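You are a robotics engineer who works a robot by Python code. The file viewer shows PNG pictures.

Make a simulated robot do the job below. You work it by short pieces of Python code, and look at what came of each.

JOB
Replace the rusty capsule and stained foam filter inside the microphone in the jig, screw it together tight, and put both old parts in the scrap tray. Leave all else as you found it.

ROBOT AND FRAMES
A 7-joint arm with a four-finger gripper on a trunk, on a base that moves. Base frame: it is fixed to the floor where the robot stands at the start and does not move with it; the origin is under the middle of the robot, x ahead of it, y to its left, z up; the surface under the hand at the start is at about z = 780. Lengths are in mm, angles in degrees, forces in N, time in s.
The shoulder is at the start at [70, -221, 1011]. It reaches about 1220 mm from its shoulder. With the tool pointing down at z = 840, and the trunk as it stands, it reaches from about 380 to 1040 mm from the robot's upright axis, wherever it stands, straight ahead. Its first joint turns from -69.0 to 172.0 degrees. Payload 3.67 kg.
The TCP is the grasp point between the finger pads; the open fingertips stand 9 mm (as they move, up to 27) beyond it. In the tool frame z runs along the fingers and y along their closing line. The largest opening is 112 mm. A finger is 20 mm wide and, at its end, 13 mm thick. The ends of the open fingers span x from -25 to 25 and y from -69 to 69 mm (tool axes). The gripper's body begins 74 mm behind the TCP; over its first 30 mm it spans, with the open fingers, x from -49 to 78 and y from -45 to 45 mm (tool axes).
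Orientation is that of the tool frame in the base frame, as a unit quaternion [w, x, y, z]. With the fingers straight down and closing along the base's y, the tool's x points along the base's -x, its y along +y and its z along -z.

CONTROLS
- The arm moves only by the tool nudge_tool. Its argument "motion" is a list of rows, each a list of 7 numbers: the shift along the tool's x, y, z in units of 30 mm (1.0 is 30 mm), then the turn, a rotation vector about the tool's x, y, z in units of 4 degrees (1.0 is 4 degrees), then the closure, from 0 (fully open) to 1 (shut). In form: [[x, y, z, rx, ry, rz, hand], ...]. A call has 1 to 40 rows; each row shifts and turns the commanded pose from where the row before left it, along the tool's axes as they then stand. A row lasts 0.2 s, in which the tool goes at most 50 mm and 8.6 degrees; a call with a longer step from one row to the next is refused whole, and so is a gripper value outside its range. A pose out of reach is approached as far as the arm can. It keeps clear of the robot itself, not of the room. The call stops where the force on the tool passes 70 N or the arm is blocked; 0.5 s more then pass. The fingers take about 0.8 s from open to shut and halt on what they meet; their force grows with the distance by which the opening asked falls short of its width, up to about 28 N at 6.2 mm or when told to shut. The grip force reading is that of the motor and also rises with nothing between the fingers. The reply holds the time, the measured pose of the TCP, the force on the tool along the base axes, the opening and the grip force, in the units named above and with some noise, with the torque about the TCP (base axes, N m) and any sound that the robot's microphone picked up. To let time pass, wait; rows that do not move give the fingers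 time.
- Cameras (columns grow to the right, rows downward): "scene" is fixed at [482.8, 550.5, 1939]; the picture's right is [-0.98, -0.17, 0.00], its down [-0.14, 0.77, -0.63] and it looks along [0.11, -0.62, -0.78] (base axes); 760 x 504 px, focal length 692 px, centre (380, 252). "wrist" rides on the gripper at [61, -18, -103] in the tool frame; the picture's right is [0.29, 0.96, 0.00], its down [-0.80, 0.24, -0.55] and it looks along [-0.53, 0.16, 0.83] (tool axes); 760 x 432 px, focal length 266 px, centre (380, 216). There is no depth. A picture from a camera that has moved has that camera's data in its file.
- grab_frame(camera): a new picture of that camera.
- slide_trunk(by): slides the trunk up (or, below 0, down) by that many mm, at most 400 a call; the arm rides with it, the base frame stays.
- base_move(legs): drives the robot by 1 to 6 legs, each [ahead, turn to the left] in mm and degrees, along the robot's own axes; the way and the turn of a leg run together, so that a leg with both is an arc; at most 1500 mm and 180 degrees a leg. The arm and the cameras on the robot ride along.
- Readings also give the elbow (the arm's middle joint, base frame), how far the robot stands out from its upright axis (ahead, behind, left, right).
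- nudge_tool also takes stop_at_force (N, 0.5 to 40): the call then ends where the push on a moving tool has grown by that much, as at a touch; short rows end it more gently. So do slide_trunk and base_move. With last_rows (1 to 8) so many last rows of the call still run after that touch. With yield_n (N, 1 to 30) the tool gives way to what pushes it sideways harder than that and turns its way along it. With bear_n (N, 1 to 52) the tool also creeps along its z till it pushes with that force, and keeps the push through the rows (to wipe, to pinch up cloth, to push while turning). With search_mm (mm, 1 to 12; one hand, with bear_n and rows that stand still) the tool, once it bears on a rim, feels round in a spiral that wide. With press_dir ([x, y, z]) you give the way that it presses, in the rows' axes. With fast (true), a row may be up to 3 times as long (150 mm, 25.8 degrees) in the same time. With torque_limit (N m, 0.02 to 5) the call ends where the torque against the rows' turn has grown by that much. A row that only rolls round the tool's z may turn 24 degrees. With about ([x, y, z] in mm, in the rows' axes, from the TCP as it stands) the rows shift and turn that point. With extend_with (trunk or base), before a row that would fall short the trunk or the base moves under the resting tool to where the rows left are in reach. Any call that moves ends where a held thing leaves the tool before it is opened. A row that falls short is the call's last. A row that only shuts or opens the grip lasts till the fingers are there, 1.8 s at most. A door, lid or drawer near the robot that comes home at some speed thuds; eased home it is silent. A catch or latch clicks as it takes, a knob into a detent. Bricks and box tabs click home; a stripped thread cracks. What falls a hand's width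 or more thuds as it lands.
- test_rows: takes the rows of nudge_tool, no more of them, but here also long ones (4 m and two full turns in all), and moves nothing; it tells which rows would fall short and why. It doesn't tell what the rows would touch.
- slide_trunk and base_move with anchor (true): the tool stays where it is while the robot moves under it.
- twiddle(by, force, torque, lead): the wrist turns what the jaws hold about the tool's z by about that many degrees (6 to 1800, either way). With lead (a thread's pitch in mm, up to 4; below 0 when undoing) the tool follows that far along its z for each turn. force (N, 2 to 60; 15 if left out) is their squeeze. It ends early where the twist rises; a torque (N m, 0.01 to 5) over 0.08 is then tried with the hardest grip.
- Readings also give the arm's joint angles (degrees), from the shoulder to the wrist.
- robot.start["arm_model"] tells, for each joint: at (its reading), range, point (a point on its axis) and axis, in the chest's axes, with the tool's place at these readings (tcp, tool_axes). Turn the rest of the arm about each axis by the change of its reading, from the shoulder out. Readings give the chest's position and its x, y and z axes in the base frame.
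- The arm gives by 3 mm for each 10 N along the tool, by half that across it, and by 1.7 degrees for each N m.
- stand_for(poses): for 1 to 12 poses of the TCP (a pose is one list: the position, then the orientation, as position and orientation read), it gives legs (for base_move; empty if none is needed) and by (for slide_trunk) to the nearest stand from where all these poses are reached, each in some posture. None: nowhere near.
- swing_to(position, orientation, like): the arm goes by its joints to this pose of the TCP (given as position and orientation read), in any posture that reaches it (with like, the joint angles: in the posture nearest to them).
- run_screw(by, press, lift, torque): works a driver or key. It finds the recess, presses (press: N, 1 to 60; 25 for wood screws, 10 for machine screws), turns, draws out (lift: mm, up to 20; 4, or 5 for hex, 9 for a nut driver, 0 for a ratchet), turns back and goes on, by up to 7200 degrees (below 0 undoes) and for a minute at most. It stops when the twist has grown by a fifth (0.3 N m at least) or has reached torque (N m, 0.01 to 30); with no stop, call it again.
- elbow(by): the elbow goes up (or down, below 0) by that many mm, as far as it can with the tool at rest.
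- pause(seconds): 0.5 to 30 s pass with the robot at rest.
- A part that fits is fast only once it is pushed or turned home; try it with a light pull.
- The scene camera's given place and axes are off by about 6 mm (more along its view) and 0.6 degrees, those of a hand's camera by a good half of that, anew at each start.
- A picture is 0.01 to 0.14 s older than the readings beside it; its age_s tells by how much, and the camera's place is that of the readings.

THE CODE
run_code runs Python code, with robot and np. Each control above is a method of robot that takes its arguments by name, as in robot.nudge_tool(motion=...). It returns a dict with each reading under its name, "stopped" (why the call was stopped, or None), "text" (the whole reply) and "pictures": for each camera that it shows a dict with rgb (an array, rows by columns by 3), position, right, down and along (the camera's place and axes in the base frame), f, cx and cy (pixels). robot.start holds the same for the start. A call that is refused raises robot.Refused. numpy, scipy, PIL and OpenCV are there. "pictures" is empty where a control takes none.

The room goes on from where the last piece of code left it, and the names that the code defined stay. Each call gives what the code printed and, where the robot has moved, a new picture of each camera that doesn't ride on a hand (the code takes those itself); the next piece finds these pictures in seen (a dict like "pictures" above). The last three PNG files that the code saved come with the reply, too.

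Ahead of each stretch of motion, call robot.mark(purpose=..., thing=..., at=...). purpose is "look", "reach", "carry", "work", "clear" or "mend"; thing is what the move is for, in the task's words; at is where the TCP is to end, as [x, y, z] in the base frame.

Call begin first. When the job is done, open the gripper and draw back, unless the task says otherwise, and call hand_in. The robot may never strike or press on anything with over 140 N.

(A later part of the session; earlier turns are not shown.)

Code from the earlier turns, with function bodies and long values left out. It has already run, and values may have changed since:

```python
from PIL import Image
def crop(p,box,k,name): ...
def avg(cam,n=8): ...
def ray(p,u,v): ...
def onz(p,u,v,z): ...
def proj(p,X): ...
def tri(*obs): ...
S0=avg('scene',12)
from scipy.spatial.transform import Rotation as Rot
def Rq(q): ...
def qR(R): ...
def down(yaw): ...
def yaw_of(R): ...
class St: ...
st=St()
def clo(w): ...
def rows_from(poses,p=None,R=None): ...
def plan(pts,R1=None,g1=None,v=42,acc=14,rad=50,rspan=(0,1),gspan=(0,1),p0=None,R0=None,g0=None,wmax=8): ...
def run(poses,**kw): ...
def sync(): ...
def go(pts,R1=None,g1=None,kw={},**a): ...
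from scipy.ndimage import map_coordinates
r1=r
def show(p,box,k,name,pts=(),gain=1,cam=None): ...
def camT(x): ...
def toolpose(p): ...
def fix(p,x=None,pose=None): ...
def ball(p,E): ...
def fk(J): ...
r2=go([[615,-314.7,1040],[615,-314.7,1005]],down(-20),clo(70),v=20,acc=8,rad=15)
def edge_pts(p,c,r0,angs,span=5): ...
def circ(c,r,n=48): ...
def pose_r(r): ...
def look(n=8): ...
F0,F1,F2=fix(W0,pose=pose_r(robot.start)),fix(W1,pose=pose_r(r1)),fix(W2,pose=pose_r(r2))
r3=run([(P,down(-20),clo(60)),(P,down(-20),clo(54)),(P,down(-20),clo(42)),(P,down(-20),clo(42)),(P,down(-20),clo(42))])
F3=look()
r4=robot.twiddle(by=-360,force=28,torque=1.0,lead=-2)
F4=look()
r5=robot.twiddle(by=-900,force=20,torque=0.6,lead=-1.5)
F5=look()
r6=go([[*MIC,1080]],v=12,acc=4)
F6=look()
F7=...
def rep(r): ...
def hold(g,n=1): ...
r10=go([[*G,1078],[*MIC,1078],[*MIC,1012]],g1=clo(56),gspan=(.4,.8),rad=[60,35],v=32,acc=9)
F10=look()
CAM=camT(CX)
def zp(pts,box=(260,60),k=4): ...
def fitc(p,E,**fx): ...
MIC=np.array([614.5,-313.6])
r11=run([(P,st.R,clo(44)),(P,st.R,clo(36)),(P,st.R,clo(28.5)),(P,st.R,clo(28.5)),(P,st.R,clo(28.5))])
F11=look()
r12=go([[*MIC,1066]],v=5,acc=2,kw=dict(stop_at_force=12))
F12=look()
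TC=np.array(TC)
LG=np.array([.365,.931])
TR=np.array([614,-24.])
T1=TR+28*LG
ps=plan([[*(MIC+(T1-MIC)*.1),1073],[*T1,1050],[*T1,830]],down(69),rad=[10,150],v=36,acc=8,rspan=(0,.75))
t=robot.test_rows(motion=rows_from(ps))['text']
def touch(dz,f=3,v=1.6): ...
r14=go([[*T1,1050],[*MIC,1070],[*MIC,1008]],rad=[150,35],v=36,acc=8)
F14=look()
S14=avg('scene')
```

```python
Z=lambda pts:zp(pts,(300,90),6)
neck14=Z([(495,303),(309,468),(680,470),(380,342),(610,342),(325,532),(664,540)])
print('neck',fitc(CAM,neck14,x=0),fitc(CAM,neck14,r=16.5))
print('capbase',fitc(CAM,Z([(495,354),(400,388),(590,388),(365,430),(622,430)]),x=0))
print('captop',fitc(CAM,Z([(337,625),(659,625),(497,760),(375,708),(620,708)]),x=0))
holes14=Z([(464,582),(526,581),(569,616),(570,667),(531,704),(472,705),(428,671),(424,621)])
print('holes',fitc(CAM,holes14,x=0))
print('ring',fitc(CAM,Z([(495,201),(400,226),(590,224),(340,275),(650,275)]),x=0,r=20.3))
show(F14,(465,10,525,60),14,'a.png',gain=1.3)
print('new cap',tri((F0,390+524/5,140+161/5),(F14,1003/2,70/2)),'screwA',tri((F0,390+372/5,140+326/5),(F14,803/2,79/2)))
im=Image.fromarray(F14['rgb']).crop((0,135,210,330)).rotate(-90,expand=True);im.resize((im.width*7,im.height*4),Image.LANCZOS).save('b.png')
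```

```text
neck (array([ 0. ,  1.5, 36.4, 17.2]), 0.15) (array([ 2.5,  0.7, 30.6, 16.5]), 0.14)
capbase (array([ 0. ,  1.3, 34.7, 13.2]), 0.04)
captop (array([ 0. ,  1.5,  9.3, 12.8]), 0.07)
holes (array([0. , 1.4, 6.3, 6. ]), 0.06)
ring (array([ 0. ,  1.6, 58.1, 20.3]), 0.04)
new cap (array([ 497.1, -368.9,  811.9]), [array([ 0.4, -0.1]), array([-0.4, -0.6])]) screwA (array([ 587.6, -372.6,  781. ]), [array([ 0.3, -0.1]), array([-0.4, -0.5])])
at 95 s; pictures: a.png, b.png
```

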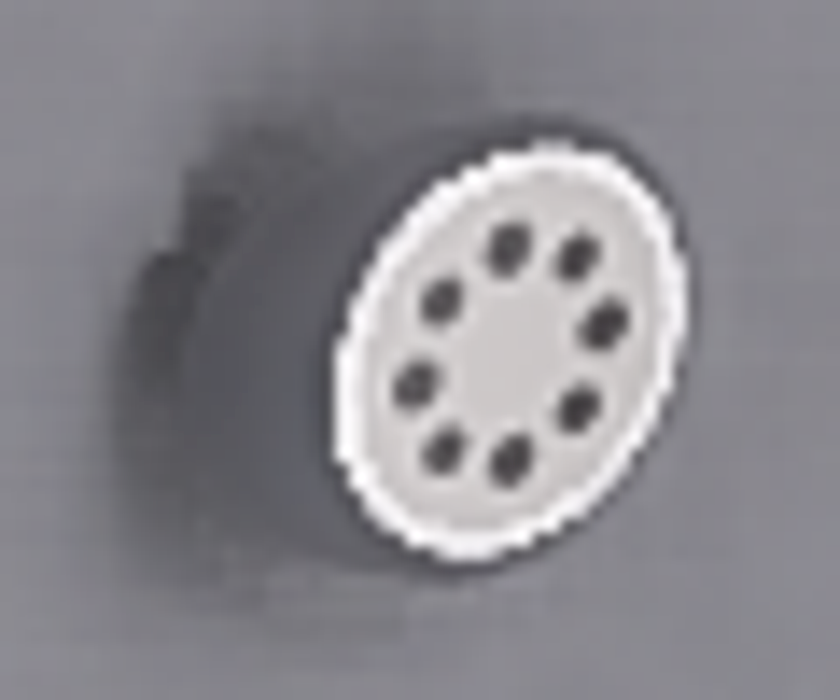

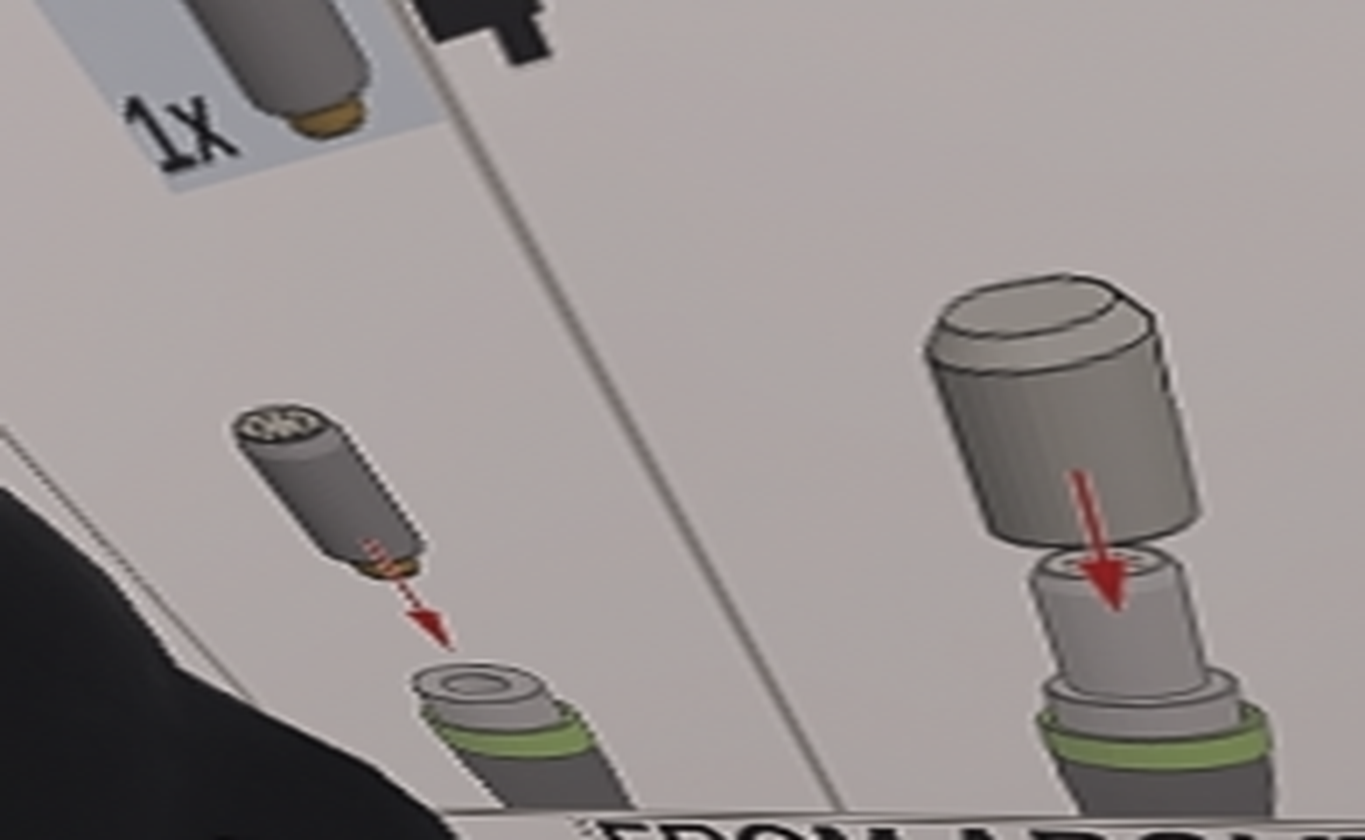

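```python
def ring_edge(p,zt,angs=range(-60,40,6)):
    a=p['rgb'].astype(float);g=a[...,1]-a[...,2];out=[]
    for t in np.radians(list(angs)):
        s=np.arange(15,27,.05);X=np.c_[s*np.cos(t),s*np.sin(t),0*s+zt];uv=proj(CAM,X);I=map_coordinates(g,[uv[:,1]-.5,uv[:,0]-.5],order=1)
        k=np.where(I>12)[0]
        if len(k)==0 or k[-1]>len(s)-5: continue
        m=I[max(0,k[-1]-25):k[-1]+1].max(); i=np.where(I>m/2)[0][-1]; out.append(tuple(uv[i]))
    return out
V=[(F2,r2),(F3,r3),(F4,r4),(F5,r5),(F6,r6),(F10,r10),(F11,r11),(F12,r12),(F14,r14),(F1,r1)]
RE=[ring_edge(p,r['position'][2]-957,range(-55,25,5)) for p,r in V]
for rr in (19.5,20,20.5):
  for zr in (956,958,960):
    o=np.array([fitc(p,E,z=zr,r=rr)[0][:2] for (p,r),E in zip(V,RE)]);print(rr,zr,o.mean(0),np.round(o.std(0),2).tolist(),np.mean([fitc(p,E,z=zr,r=rr)[1] for (p,r),E in zip(V,RE)]))
for (p,r),E in zip(V,RE): print(r['position'],round(yaw_of(Rq(r['orientation']))),fitc(p,E,z=958,r=20),fitc(CAM,E,z=r['position'][2]-958,r=20))
```

```text
19.5 956 [ 613.9 -314.7] [1.38, 0.87] 0.148
19.5 958 [ 613.8 -314.8] [1.7, 1.06] 0.12999999999999998
19.5 960 [ 613.7 -314.9] [2.04, 1.27] 0.11400000000000002
20 956 [ 614.1 -314.7] [1.04, 0.65] 0.11699999999999999
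20 958 [ 613.9 -314.7] [1.33, 0.81] 0.09999999999999999
20 960 [ 613.8 -314.8] [1.65, 1.0] 0.086
20.5 956 [ 614.2 -314.6] [0.79, 0.51] 0.088
20.5 958 [ 614.1 -314.6] [1.0, 0.6] 0.077
20.5 960 [ 613.9 -314.7] [1.28, 0.75] 0.06999999999999999
[614.3, -318.0, 1004.8] -20 (array([ 612.6, -315.4,  958. ,   20. ]), 0.06) (array([ 2.7,  1.8, 46.8, 20. ]), 0.06)
[615.3, -314.7, 1003.8] -20 (array([ 613.2, -314.6,  958. ,   20. ]), 0.09) (array([ 2. , -0.6, 45.8, 20. ]), 0.09)
[614.5, -315.6, 1007.1] 159 (array([ 615.9, -314.9,  958. ,   20. ]), 0.09) (array([ 1. , -1. , 49.1, 20. ]), 0.09)
[615.3, -314.2, 1019.9] -160 (array([ 616.4, -313.2,  958. ,   20. ]), 0.08) (array([ 1.3, -0.5, 61.9, 20. ]), 0.08)
[613.9, -316.0, 1079.2] -160 (array([ 614.8, -313.9,  958. ,   20. ]), 0.09) (array([  1.3,  -1.7, 121.2,  20. ]), 0.09)
[614.3, -315.8, 1013.8] 24 (array([ 613.2, -314.6,  958. ,   20. ]), 0.07) (array([ 0.4,  1.6, 55.8, 20. ]), 0.07)
[615.6, -314.8, 1013.3] 24 (array([ 614.5, -314.9,  958. ,   20. ]), 0.21) (array([ 1. ,  0.4, 55.3, 20. ]), 0.21)
[613.6, -314.9, 1067.7] 24 (array([ 612.3, -315.8,  958. ,   20. ]), 0.11) (array([  1.5,  -0.3, 109.7,  20. ]), 0.11)
[614.8, -314.3, 1008.3] 69 (array([ 613.2, -315.9,  958. ,   20. ]), 0.08) (array([ 2. ,  0.8, 50.3, 20. ]), 0.08)
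[614.3, -306.7, 1060.6] -20 (array([ 613.1, -314.3,  958. ,   20. ]), 0.12) (array([ -1.9,  -7.4, 102.6,  20. ]), 0.12)
at 95 s; pictures: none, as the robot has not moved
```

```python
MIC=np.array([613.3,-313.9]);P=np.r_[MIC,1008]
r15=run([(P,st.R,clo(36)),(P,st.R,clo(28)),(P,st.R,clo(17)),(P,st.R,clo(17)),(P,st.R,clo(17))]);F15=look()
robot.mark(purpose='work',thing='rusty capsule',at=[*MIC,1026])
r16=go([[*MIC,1026]],v=2.5,acc=1.2,kw=dict(stop_at_force=18));print(r16['text'])
F16=look();a=show(F15,(310,90,450,250),5,'a.png',gain=1.4);b=show(F16,(310,90,450,250),5,'a.png',gain=1.4);Image.fromarray(np.hstack([a,b])).save('a.png')
S16=avg('scene');show(S16,(345,150,435,290),8,'b.png',gain=1.4);
```

```text
t 96.8 p [613.6, -313.7, 1008.3] yaw 68.9 z-ax [0.0, 0.0] F [0.1, -0.8, 1.3] T [-0.05, 0.02, 0.03] w 23.6 gf 26.9 J [150.6, 54.1, 40.8, 116.0, -59.7, -81.7, -23.9] elbow [254.6, -629.6, 1281.8] stop None {'mean force': [0.05, -0.06, 0.67], "joints allow a turn about the tool's z of": [270.0, -150.0]}
t 99.1 p [613.7, -315.2, 1026.9] yaw 68.7 z-ax [-0.13, 0.19] F [-0.1, -1.3, -2.5] T [0.03, 0.01, 0.02] w 23.6 gf 27.1 J [151.7, 53.7, 41.1, 115.0, -58.4, -83.0, -24.5] elbow [251.1, -629.2, 1288.2] stop None {"joints allow a turn about the tool's z of": [270.0, -150.0]}
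t: 99.1
position: [613.7, -315.2, 1026.9]
orientation: [0.0, -0.564, 0.826, 0.002]
ft_force: [-0.1, -1.3, -2.5]
ft_torque: [0.03, 0.01, 0.02]
width: 23.6
grasp_force: 27.1
joint angles: [151.7, 53.7, 41.1, 115.0, -58.4, -83.0, -24.5]
elbow: [251.1, -629.2, 1288.2]
joints allow a turn about the tool's z of: [270.0, -150.0]
trunk travel left (down, up): [-461.0, 379.0]
robot x, y, heading: [-2.0, -4.0, -0.0]
stands out: [672.0, 280.0, 300.0, 725.0]
chest position: [1.4, -0.3, 1011.8]
chest axes: [[1.0, 0.0, -0.0002], [0.0, 1.0, 0.0007], [0.0002, -0.0007, 1.0]]
at 99 s; pictures: scene, a.png, b.png
```

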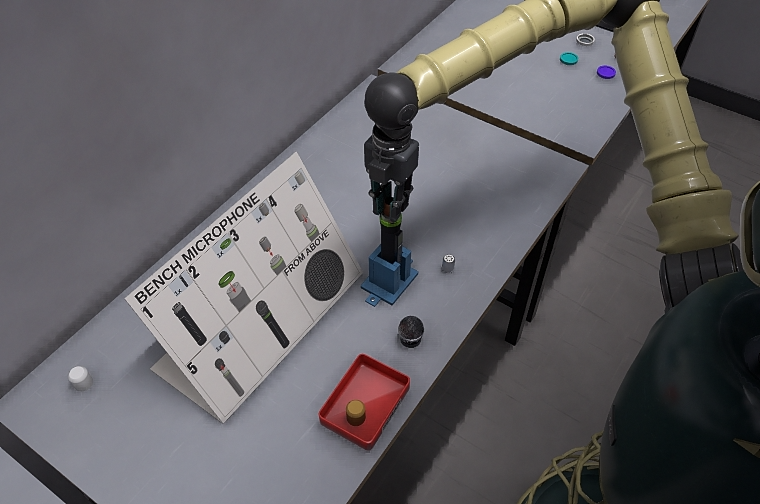

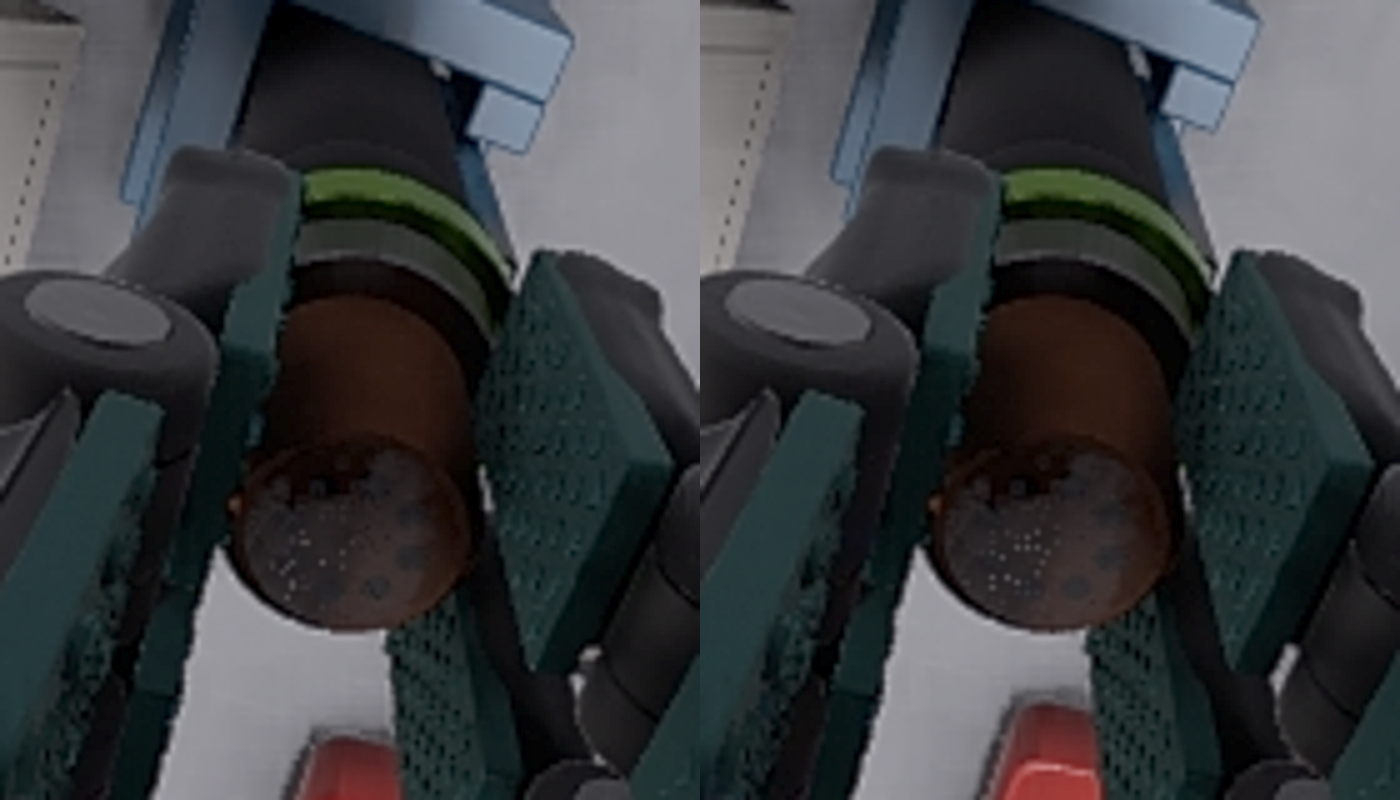

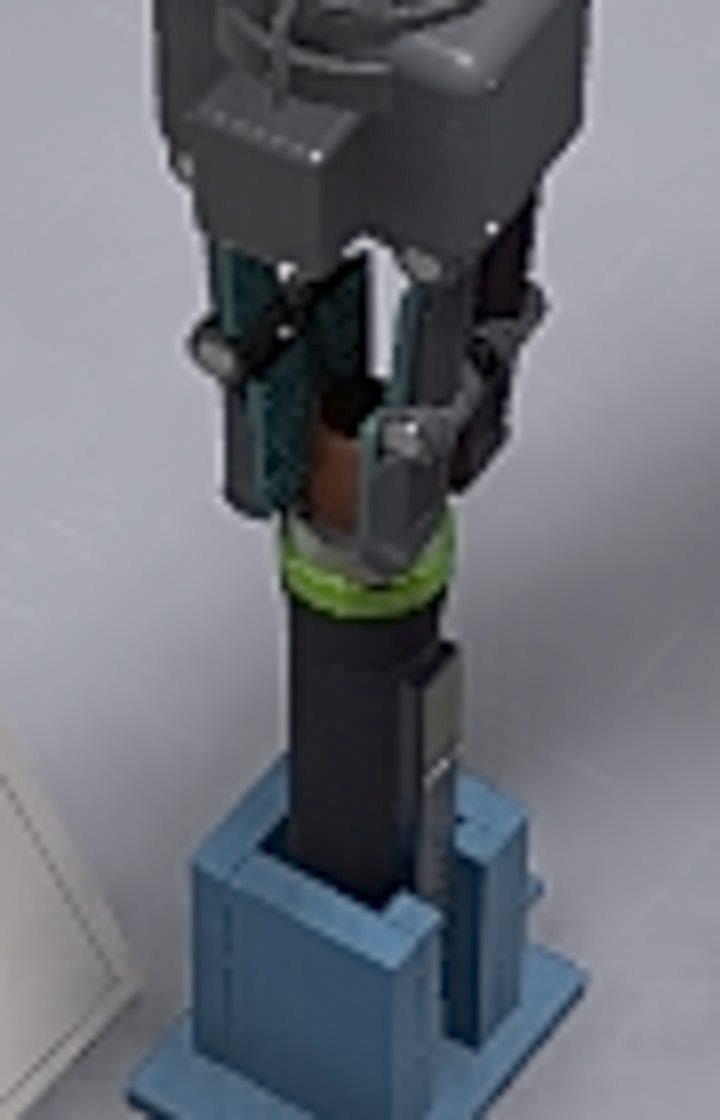

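```python
robot.mark(purpose='mend',thing='microphone in the jig',at=[*MIC,1008])
r17=go([[*MIC,1008]],v=4,acc=1.5,kw=dict(stop_at_force=10))
if not r17['stopped']:
    robot.mark(purpose='work',thing='rusty capsule',at=[*MIC,1008])
    ps=[(st.p+[0,0,a/360*1.5],down(69+a),st.g) for a in (2,5,9,14,20,27,35,45)]
    r18=run(ps,torque_limit=0.3);print(r18['text'])
F18=look();a=show(F15,(310,90,450,250),5,'a.png',gain=1.4);b=show(F18,(310,90,450,250),5,'a.png',gain=1.4);Image.fromarray(np.hstack([a,b])).save('a.png')
S18=avg('scene');show(S18,(345,150,435,290),8,'b.png',gain=1.4);
```

```text
t 101.1 p [614.4, -314.1, 1009.7] yaw 69.0 z-ax [-0.16, 0.03] F [0.2, 0.7, -2.5] T [-0.03, -0.03, -0.02] w 23.6 gf 26.9 J [150.4, 54.2, 41.1, 116.0, -59.8, -81.9, -23.8] elbow [256.0, -628.1, 1278.1] stop None {"joints allow a turn about the tool's z of": [270.0, -150.0]}
t 103.6 p [612.3, -313.9, 1009.6] yaw 114.1 z-ax [-0.19, 0.12] F [-0.1, 0.3, -2.3] T [-0.04, -0.02, -0.02] w 23.6 gf 26.7 J [146.4, 56.7, 46.6, 116.0, -61.8, -85.0, -67.3] elbow [260.6, -638.8, 1254.4] stop None {"joints allow a turn about the tool's z of": [320.0, -110.0]}
t: 103.6
position: [612.3, -313.9, 1009.6]
orientation: [0.0, 0.839, -0.544, -0.002]
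ft_force: [-0.1, 0.3, -2.3]
ft_torque: [-0.04, -0.02, -0.02]
width: 23.6
grasp_force: 26.7
joint angles: [146.4, 56.7, 46.6, 116.0, -61.8, -85.0, -67.3]
elbow: [260.6, -638.8, 1254.4]
joints allow a turn about the tool's z of: [320.0, -110.0]
trunk travel left (down, up): [-461.0, 379.0]
robot x, y, heading: [-2.0, -4.0, -0.0]
stands out: [679.0, 280.0, 300.0, 739.0]
chest position: [-0.4, -1.2, 1013.8]
chest axes: [[1.0, -0.0001, -0.0004], [0.0001, 1.0, 0.0006], [0.0004, -0.0006, 1.0]]
at 104 s; pictures: scene, a.png, b.png
```

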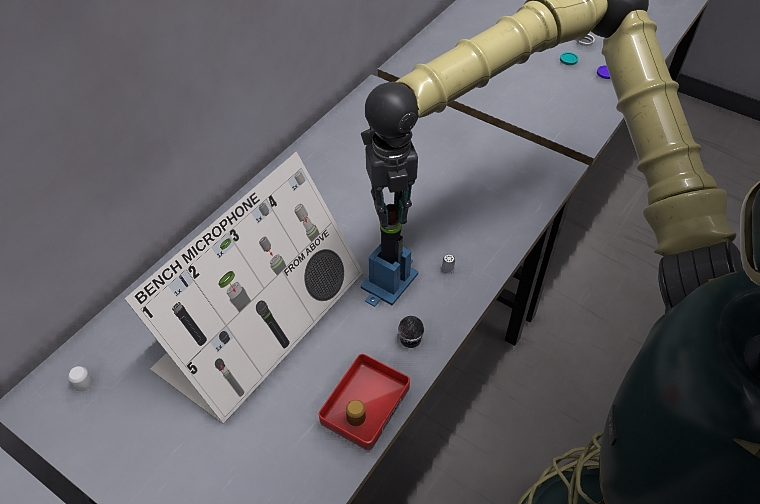

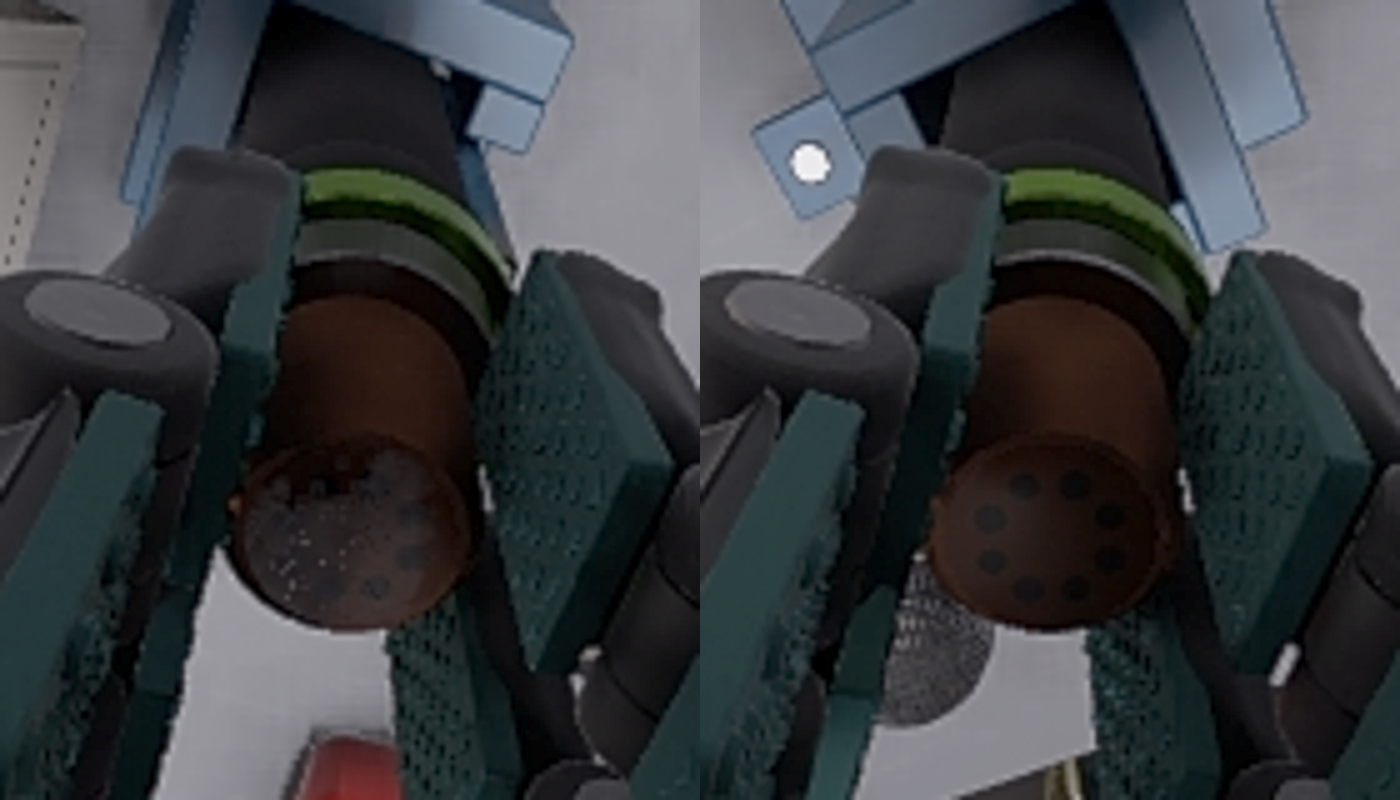

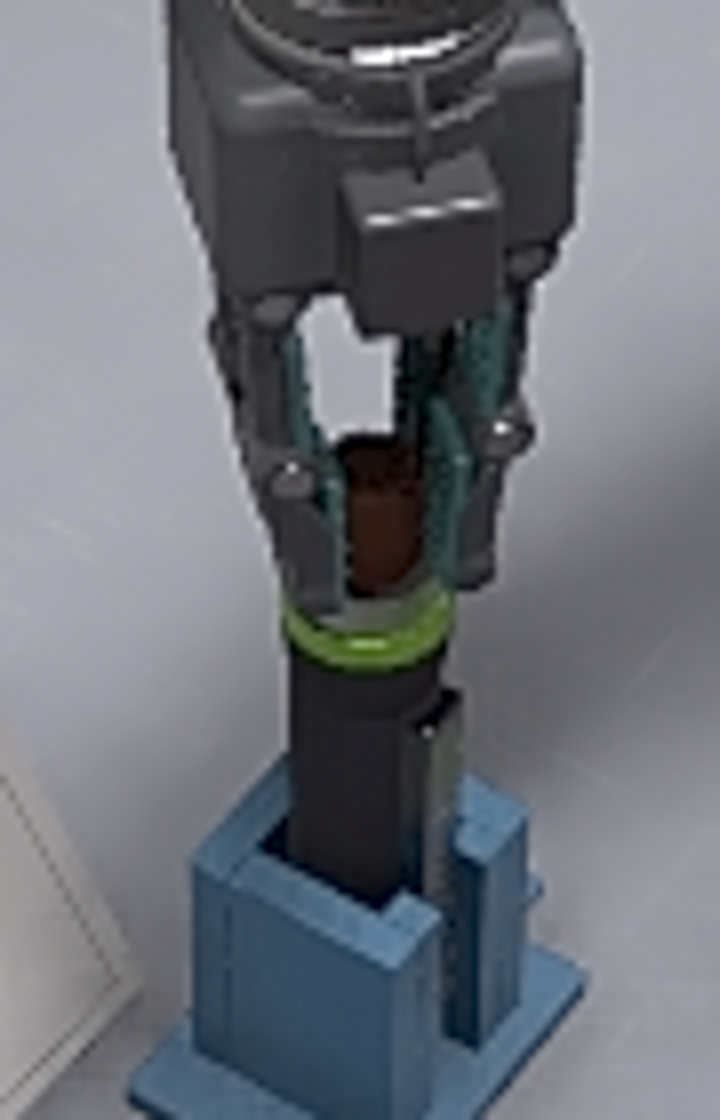

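```python
def roll(y0,y1,dz=0,g=None,w=20,acc=8):
    L=abs(y1-y0);ramp=max(1,w/acc)
    for n in range(1,60):
        k=np.arange(n)+.5; wv=np.minimum(1,np.minimum(k,n-k)/ramp)
        if wv.sum()*w>=L: break
    return [(st.p+[0,0,dz*u],down(y0+(y1-y0)*u),st.g if g is None else g) for u in np.cumsum(wv)/wv.sum()]
r19=run(roll(114,204,w=15),torque_limit=0.3)
F19=look();a=show(F18,(340,110,420,170),12,'a.png',gain=1.6);b=show(F19,(340,110,420,170),12,'a.png',gain=1.6);Image.fromarray(np.vstack([a,b])).save('a.png')
for p in(F15,F16,F18,F19): print(fitc(CAM,ring_edge(p,51,range(-30,25,3)),x=0,y=0,r=20.5)[0].round(2).tolist())
```

```text
t 105.5 p [612.7, -313.6, 1009.8] yaw -156.3 z-ax [-0.14, 0.09] F [0.2, 0.6, 0.9] T [-0.02, -0.01, -0.04] w 23.6 gf 26.9 J [138.5, 59.8, 57.1, 115.9, -65.1, -90.2, -154.4] elbow [276.8, -655.7, 1214.8] stop None {"joints allow a turn about the tool's z of": [360.0, -20.0]}
[0.0, 0.0, 54.95, 20.5]
[0.0, 0.0, 55.08, 20.5]
[0.0, 0.0, 54.89, 20.5]
[0.0, 0.0, 55.14, 20.5]
at 106 s; pictures: scene, a.png
```

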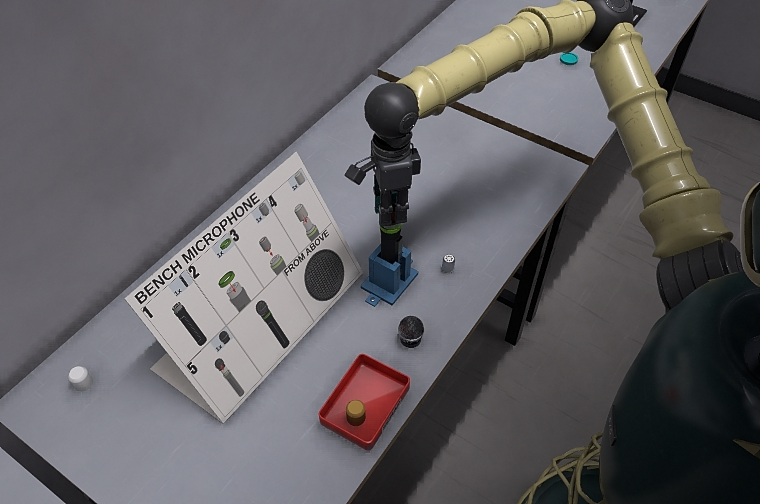

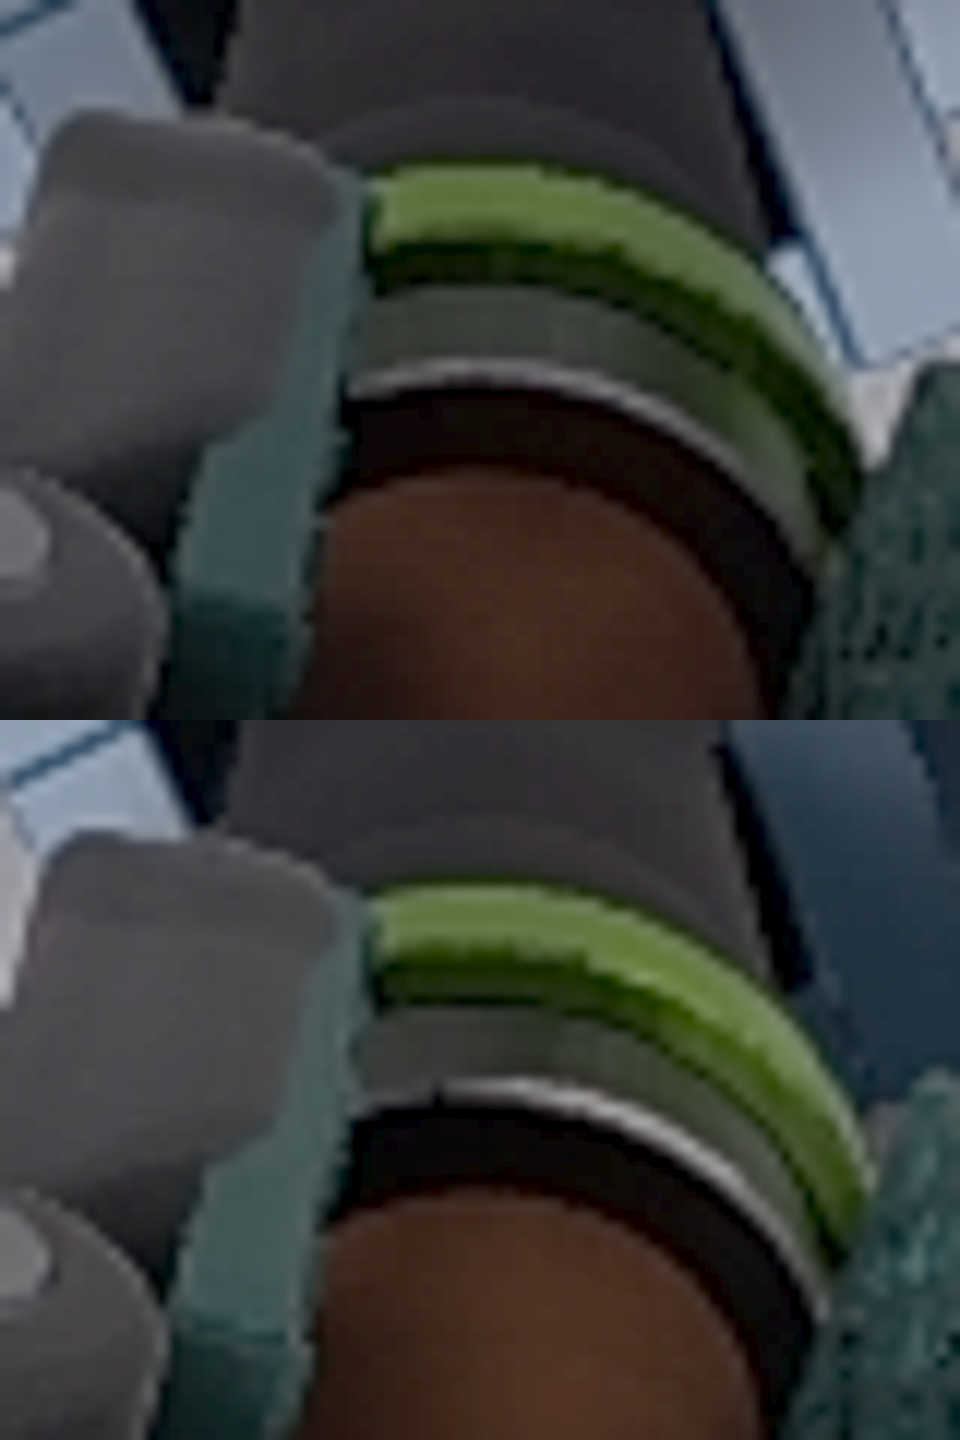

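```python
robot.mark(purpose='work',thing='rusty capsule',at=[*MIC,1018])
r20=robot.twiddle(by=-1080,force=18,torque=0.3,lead=-1.25);print(r20['text']);st.last=r20
F20=look();show(F20,(300,90,460,250),6,'a.png',gain=1.5);S20=avg('scene');show(S20,(345,150,435,290),8,'b.png',gain=1.4);
```

```text
t: 135.1
position: [613.1, -314.8, 1014.5]
orientation: [0.003, 0.979, 0.203, -0.002]
ft_force: [-0.1, -0.1, -2.9]
ft_torque: [0.01, -0.01, 0.01]
width: 23.6
grasp_force: 28.1
joint angles: [149.9, 54.6, 42.5, 115.8, -60.2, -83.4, -158.0]
elbow: [258.3, -628.8, 1277.4]
trunk travel left (down, up): [-460.0, 380.0]
robot x, y, heading: [-2.0, -4.0, -0.0]
stands out: [686.0, 280.0, 300.0, 730.0]
chest position: [-0.0, -0.8, 1013.3]
chest axes: [[1.0, 0.0, -0.0003], [0.0, 1.0, 0.0006], [0.0003, -0.0006, 1.0]]
fingers rolled: -540.0
strokes: 4
stopped: it has come off its thread and is still held
at 135 s; pictures: scene, a.png, b.png
```

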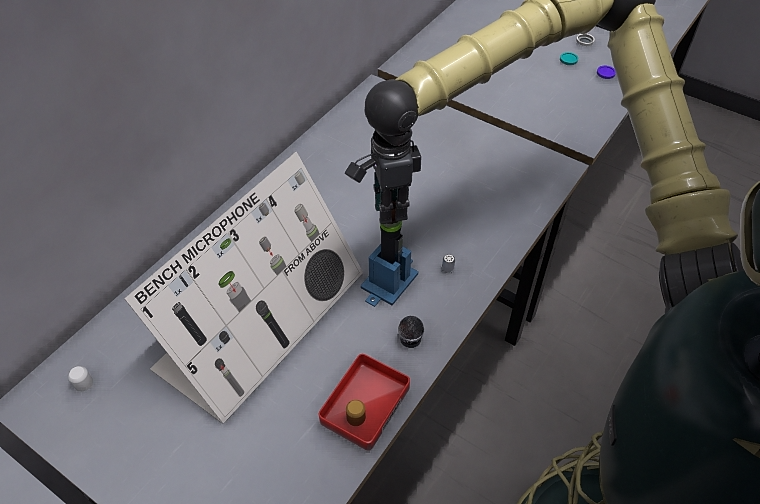

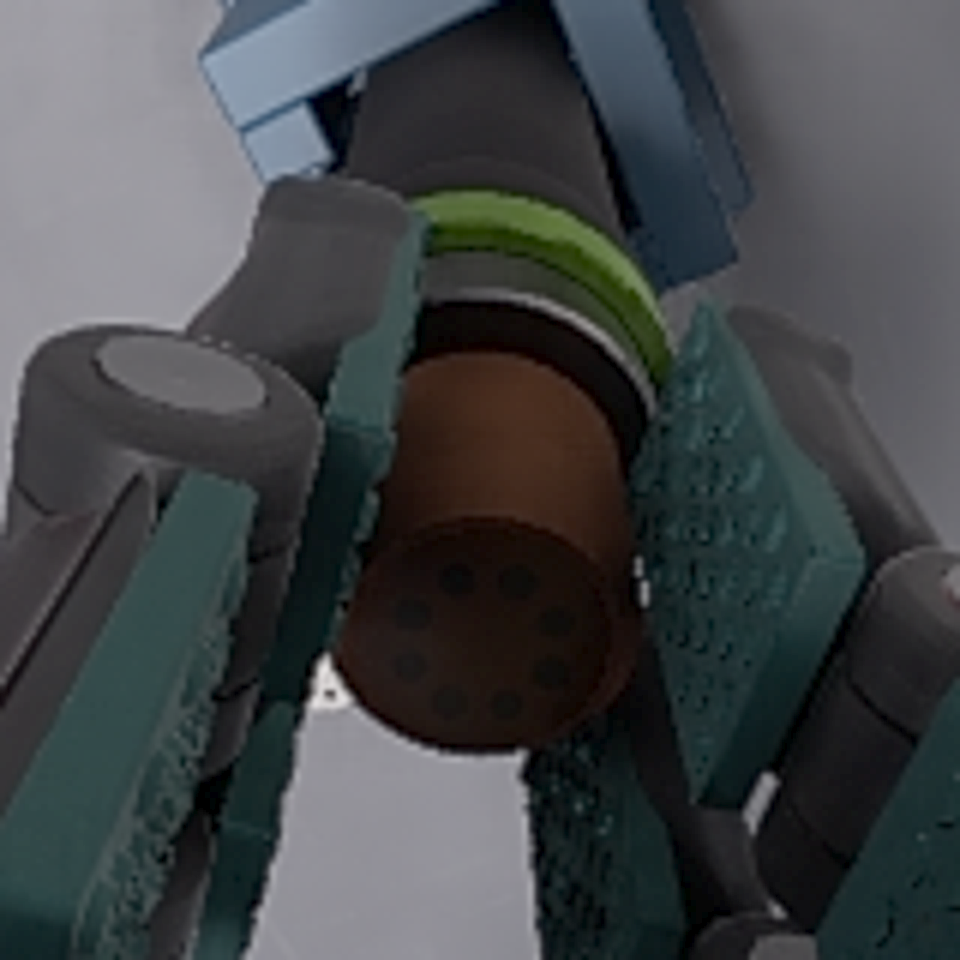

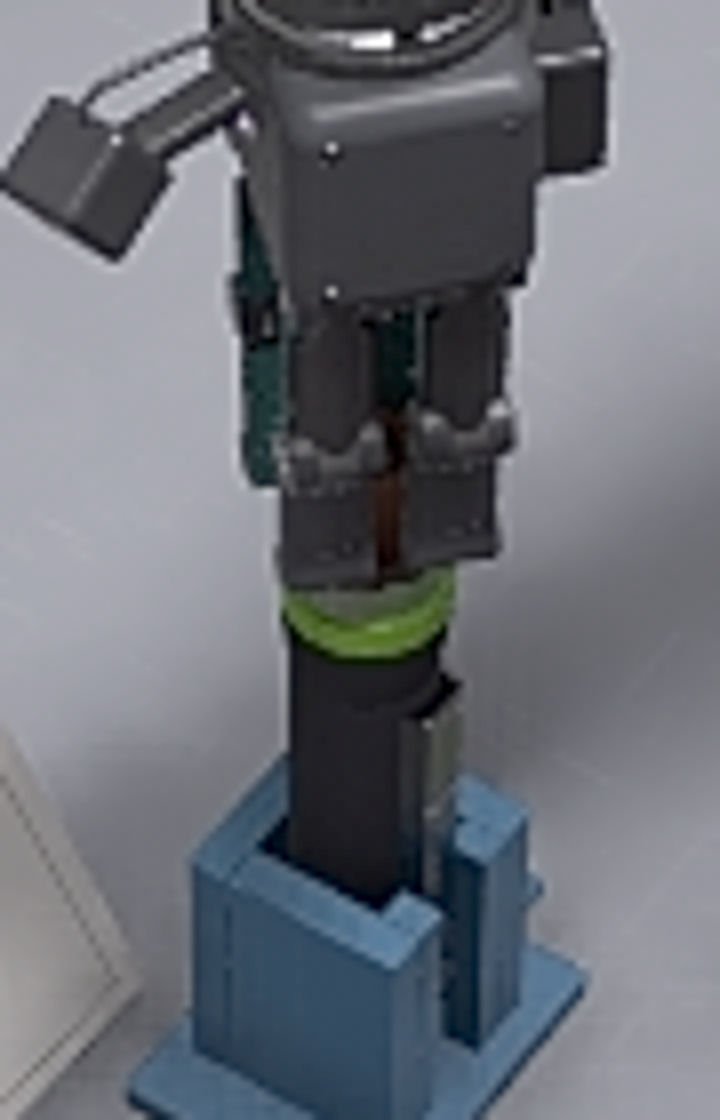

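```python
def ringz(p,zt=53): return round(float(fitc(CAM,ring_edge(p,zt,range(-30,25,3)),x=0,y=0,r=20.5)[0][2]),2)
print(ringz(F20))
Y=yaw_of(Rq(r20['orientation']))%360; st.p=np.r_[MIC,1013.8];st.R=down(Y);st.g=clo(17);print(Y)
print(robot.test_rows(motion=rows_from(roll(Y,Y-310)))['text'])
r21=go([[*MIC,1010.3]],v=1.5,acc=1.5)
print(ringz(look()))
```

```text
58.66
203.42905042395137
every row is in reach
t 136.4 p [613.5, -313.5, 1010.5] yaw -156.6 z-ax [-0.15, -0.38] F [0.1, -0.3, -2.0] T [0.02, 0.01, -0.01] w 23.6 gf 27.9 J [149.7, 54.6, 42.3, 116.0, -60.4, -83.0, -157.9] elbow [255.9, -632.2, 1277.4] stop None {"joints allow a turn about the tool's z of": [360.0, -20.0]}
58.65
at 136 s; pictures: scene
```

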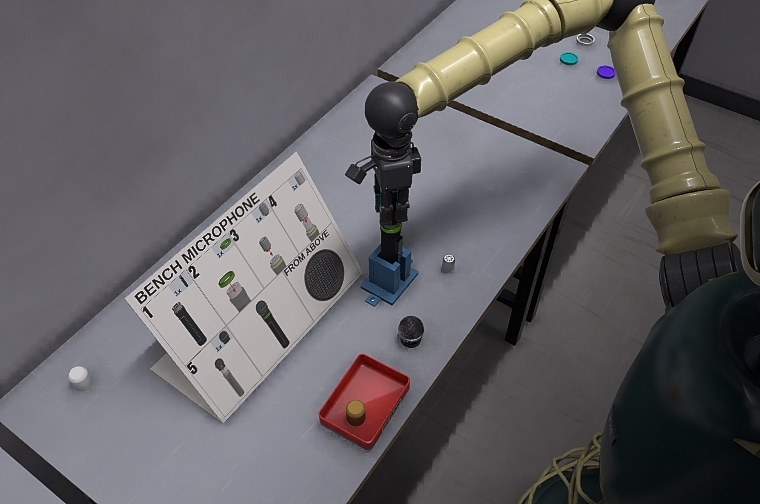

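```python
st.R=Rot.concatenate([Rq(r20['orientation']),Rq(r21['orientation'])]).mean()
robot.mark(purpose='work',thing='rusty capsule',at=[*MIC,1012])
P=np.r_[MIC,1009.8]
run([(P,down(Y),clo(17)),(P,down(Y),clo(35))]+[(P,R,clo(35)) for _,R,_ in roll(Y,Y-310,w=23,acc=10)]+[(P,down(Y-310),clo(35))]+[(P,down(Y-310),clo(18))]*3)
F22=look();print(ringz(F22))
r23=run(roll(Y-310,Y,dz=2.2,w=20),torque_limit=0.3)
F23=look();print(ringz(F23))
a=show(F22,(310,90,450,250),5,'a.png',gain=1.4);b=show(F23,(310,90,450,250),5,'a.png',gain=1.4);Image.fromarray(np.hstack([a,b])).save('a.png')
S23=avg('scene');show(S23,(345,150,435,290),8,'b.png',gain=1.4);
```

```text
t 142.0 p [612.3, -313.6, 1012.9] yaw -106.4 z-ax [-0.02, -0.16] F [2.0, 0.7, 3.2] T [0.05, -0.01, 0.0] w 23.6 gf 21.2 J [166.2, -1.4, -12.0, 116.0, 5.1, -50.7, 91.8] elbow [229.4, -217.6, 1510.5] stop None {'mean force': [0.24, 0.48, 0.61], "joints allow a turn about the tool's z of": [60.0, -330.0]}
63.99
t 146.0 p [613.8, -316.0, 1013.4] yaw -156.5 z-ax [0.09, 0.14] F [0.8, 0.1, 0.1] T [0.0, 0.01, -0.01] w 23.6 gf 20.9 J [149.7, 55.2, 42.7, 115.9, -60.4, -83.2, -158.1] elbow [255.3, -632.7, 1275.1] stop None {"joints allow a turn about the tool's z of": [360.0, -20.0]}
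65.95
at 146 s; pictures: scene, a.png, b.png
```

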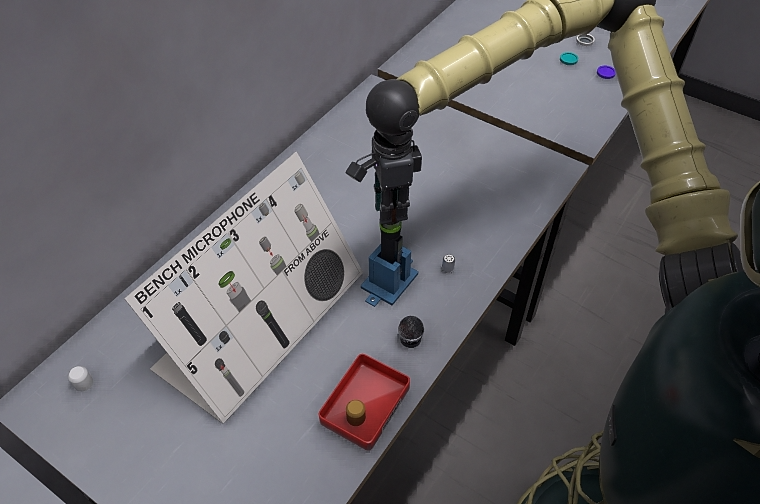

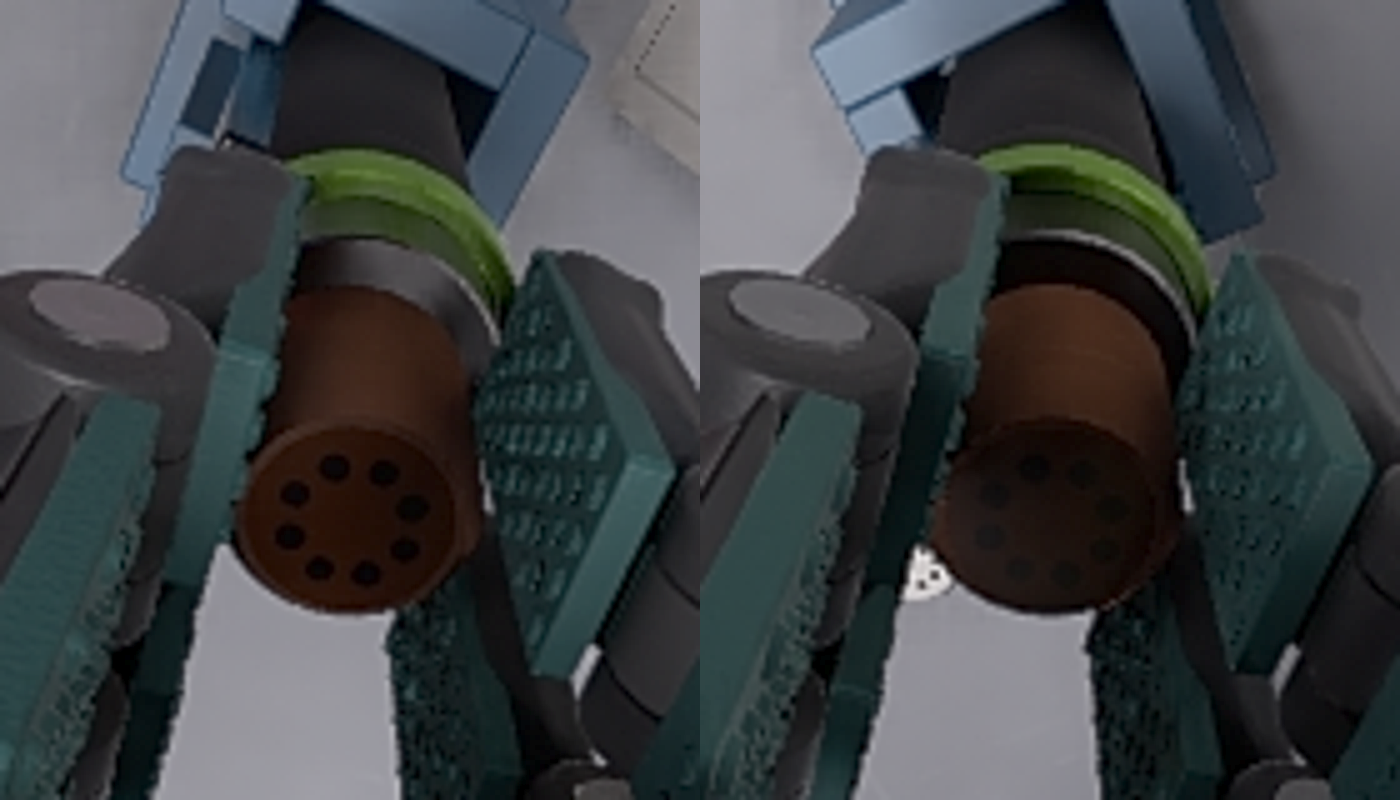

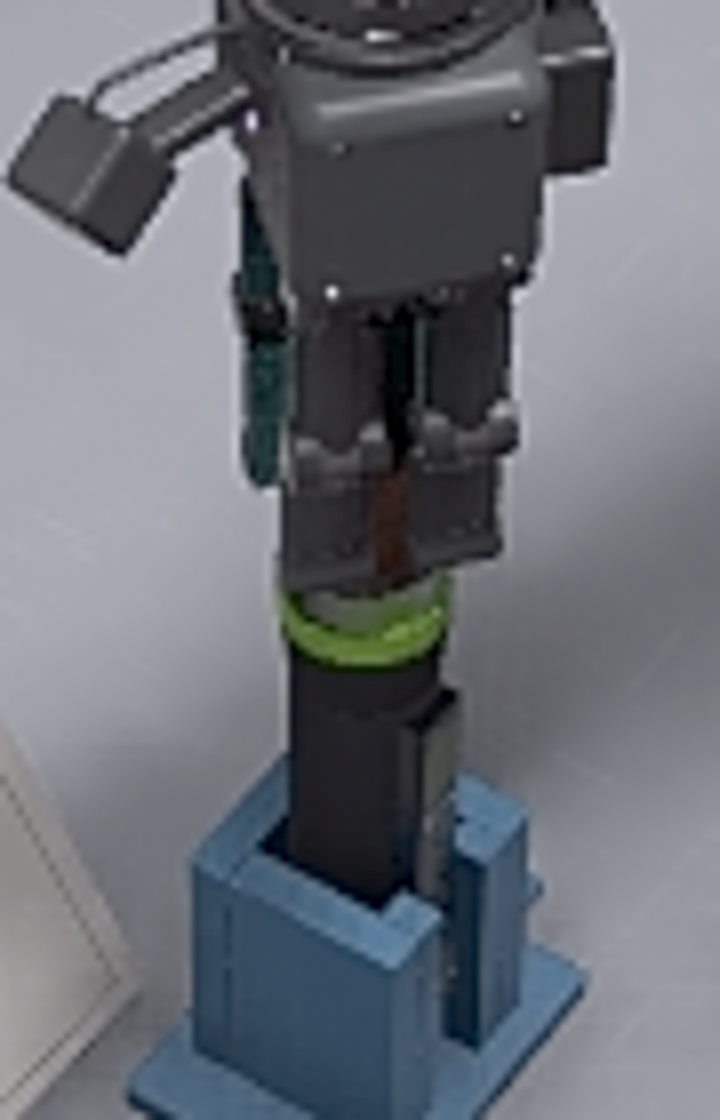

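```python
robot.mark(purpose='carry',thing='rusty capsule',at=[*MIC,1036])
r24=go([[*MIC,1036]],v=4,acc=1.5)
F24=look();print(ringz(F24,80));show(F24,(300,70,460,230),6,'a.png',gain=1.5);S24=avg('scene');show(S24,(345,150,435,290),8,'b.png',gain=1.4);
```

```text
t 148.2 p [613.6, -315.7, 1036.1] yaw -156.6 z-ax [0.14, -0.09] F [0.0, 0.3, -0.6] T [0.02, 0.04, 0.07] w 23.6 gf 21.0 J [150.4, 54.8, 44.1, 114.6, -59.1, -85.3, -158.4] elbow [251.1, -631.5, 1276.1] stop None {"joints allow a turn about the tool's z of": [360.0, -10.0]}
91.23
at 148 s; pictures: scene, a.png, b.png
```

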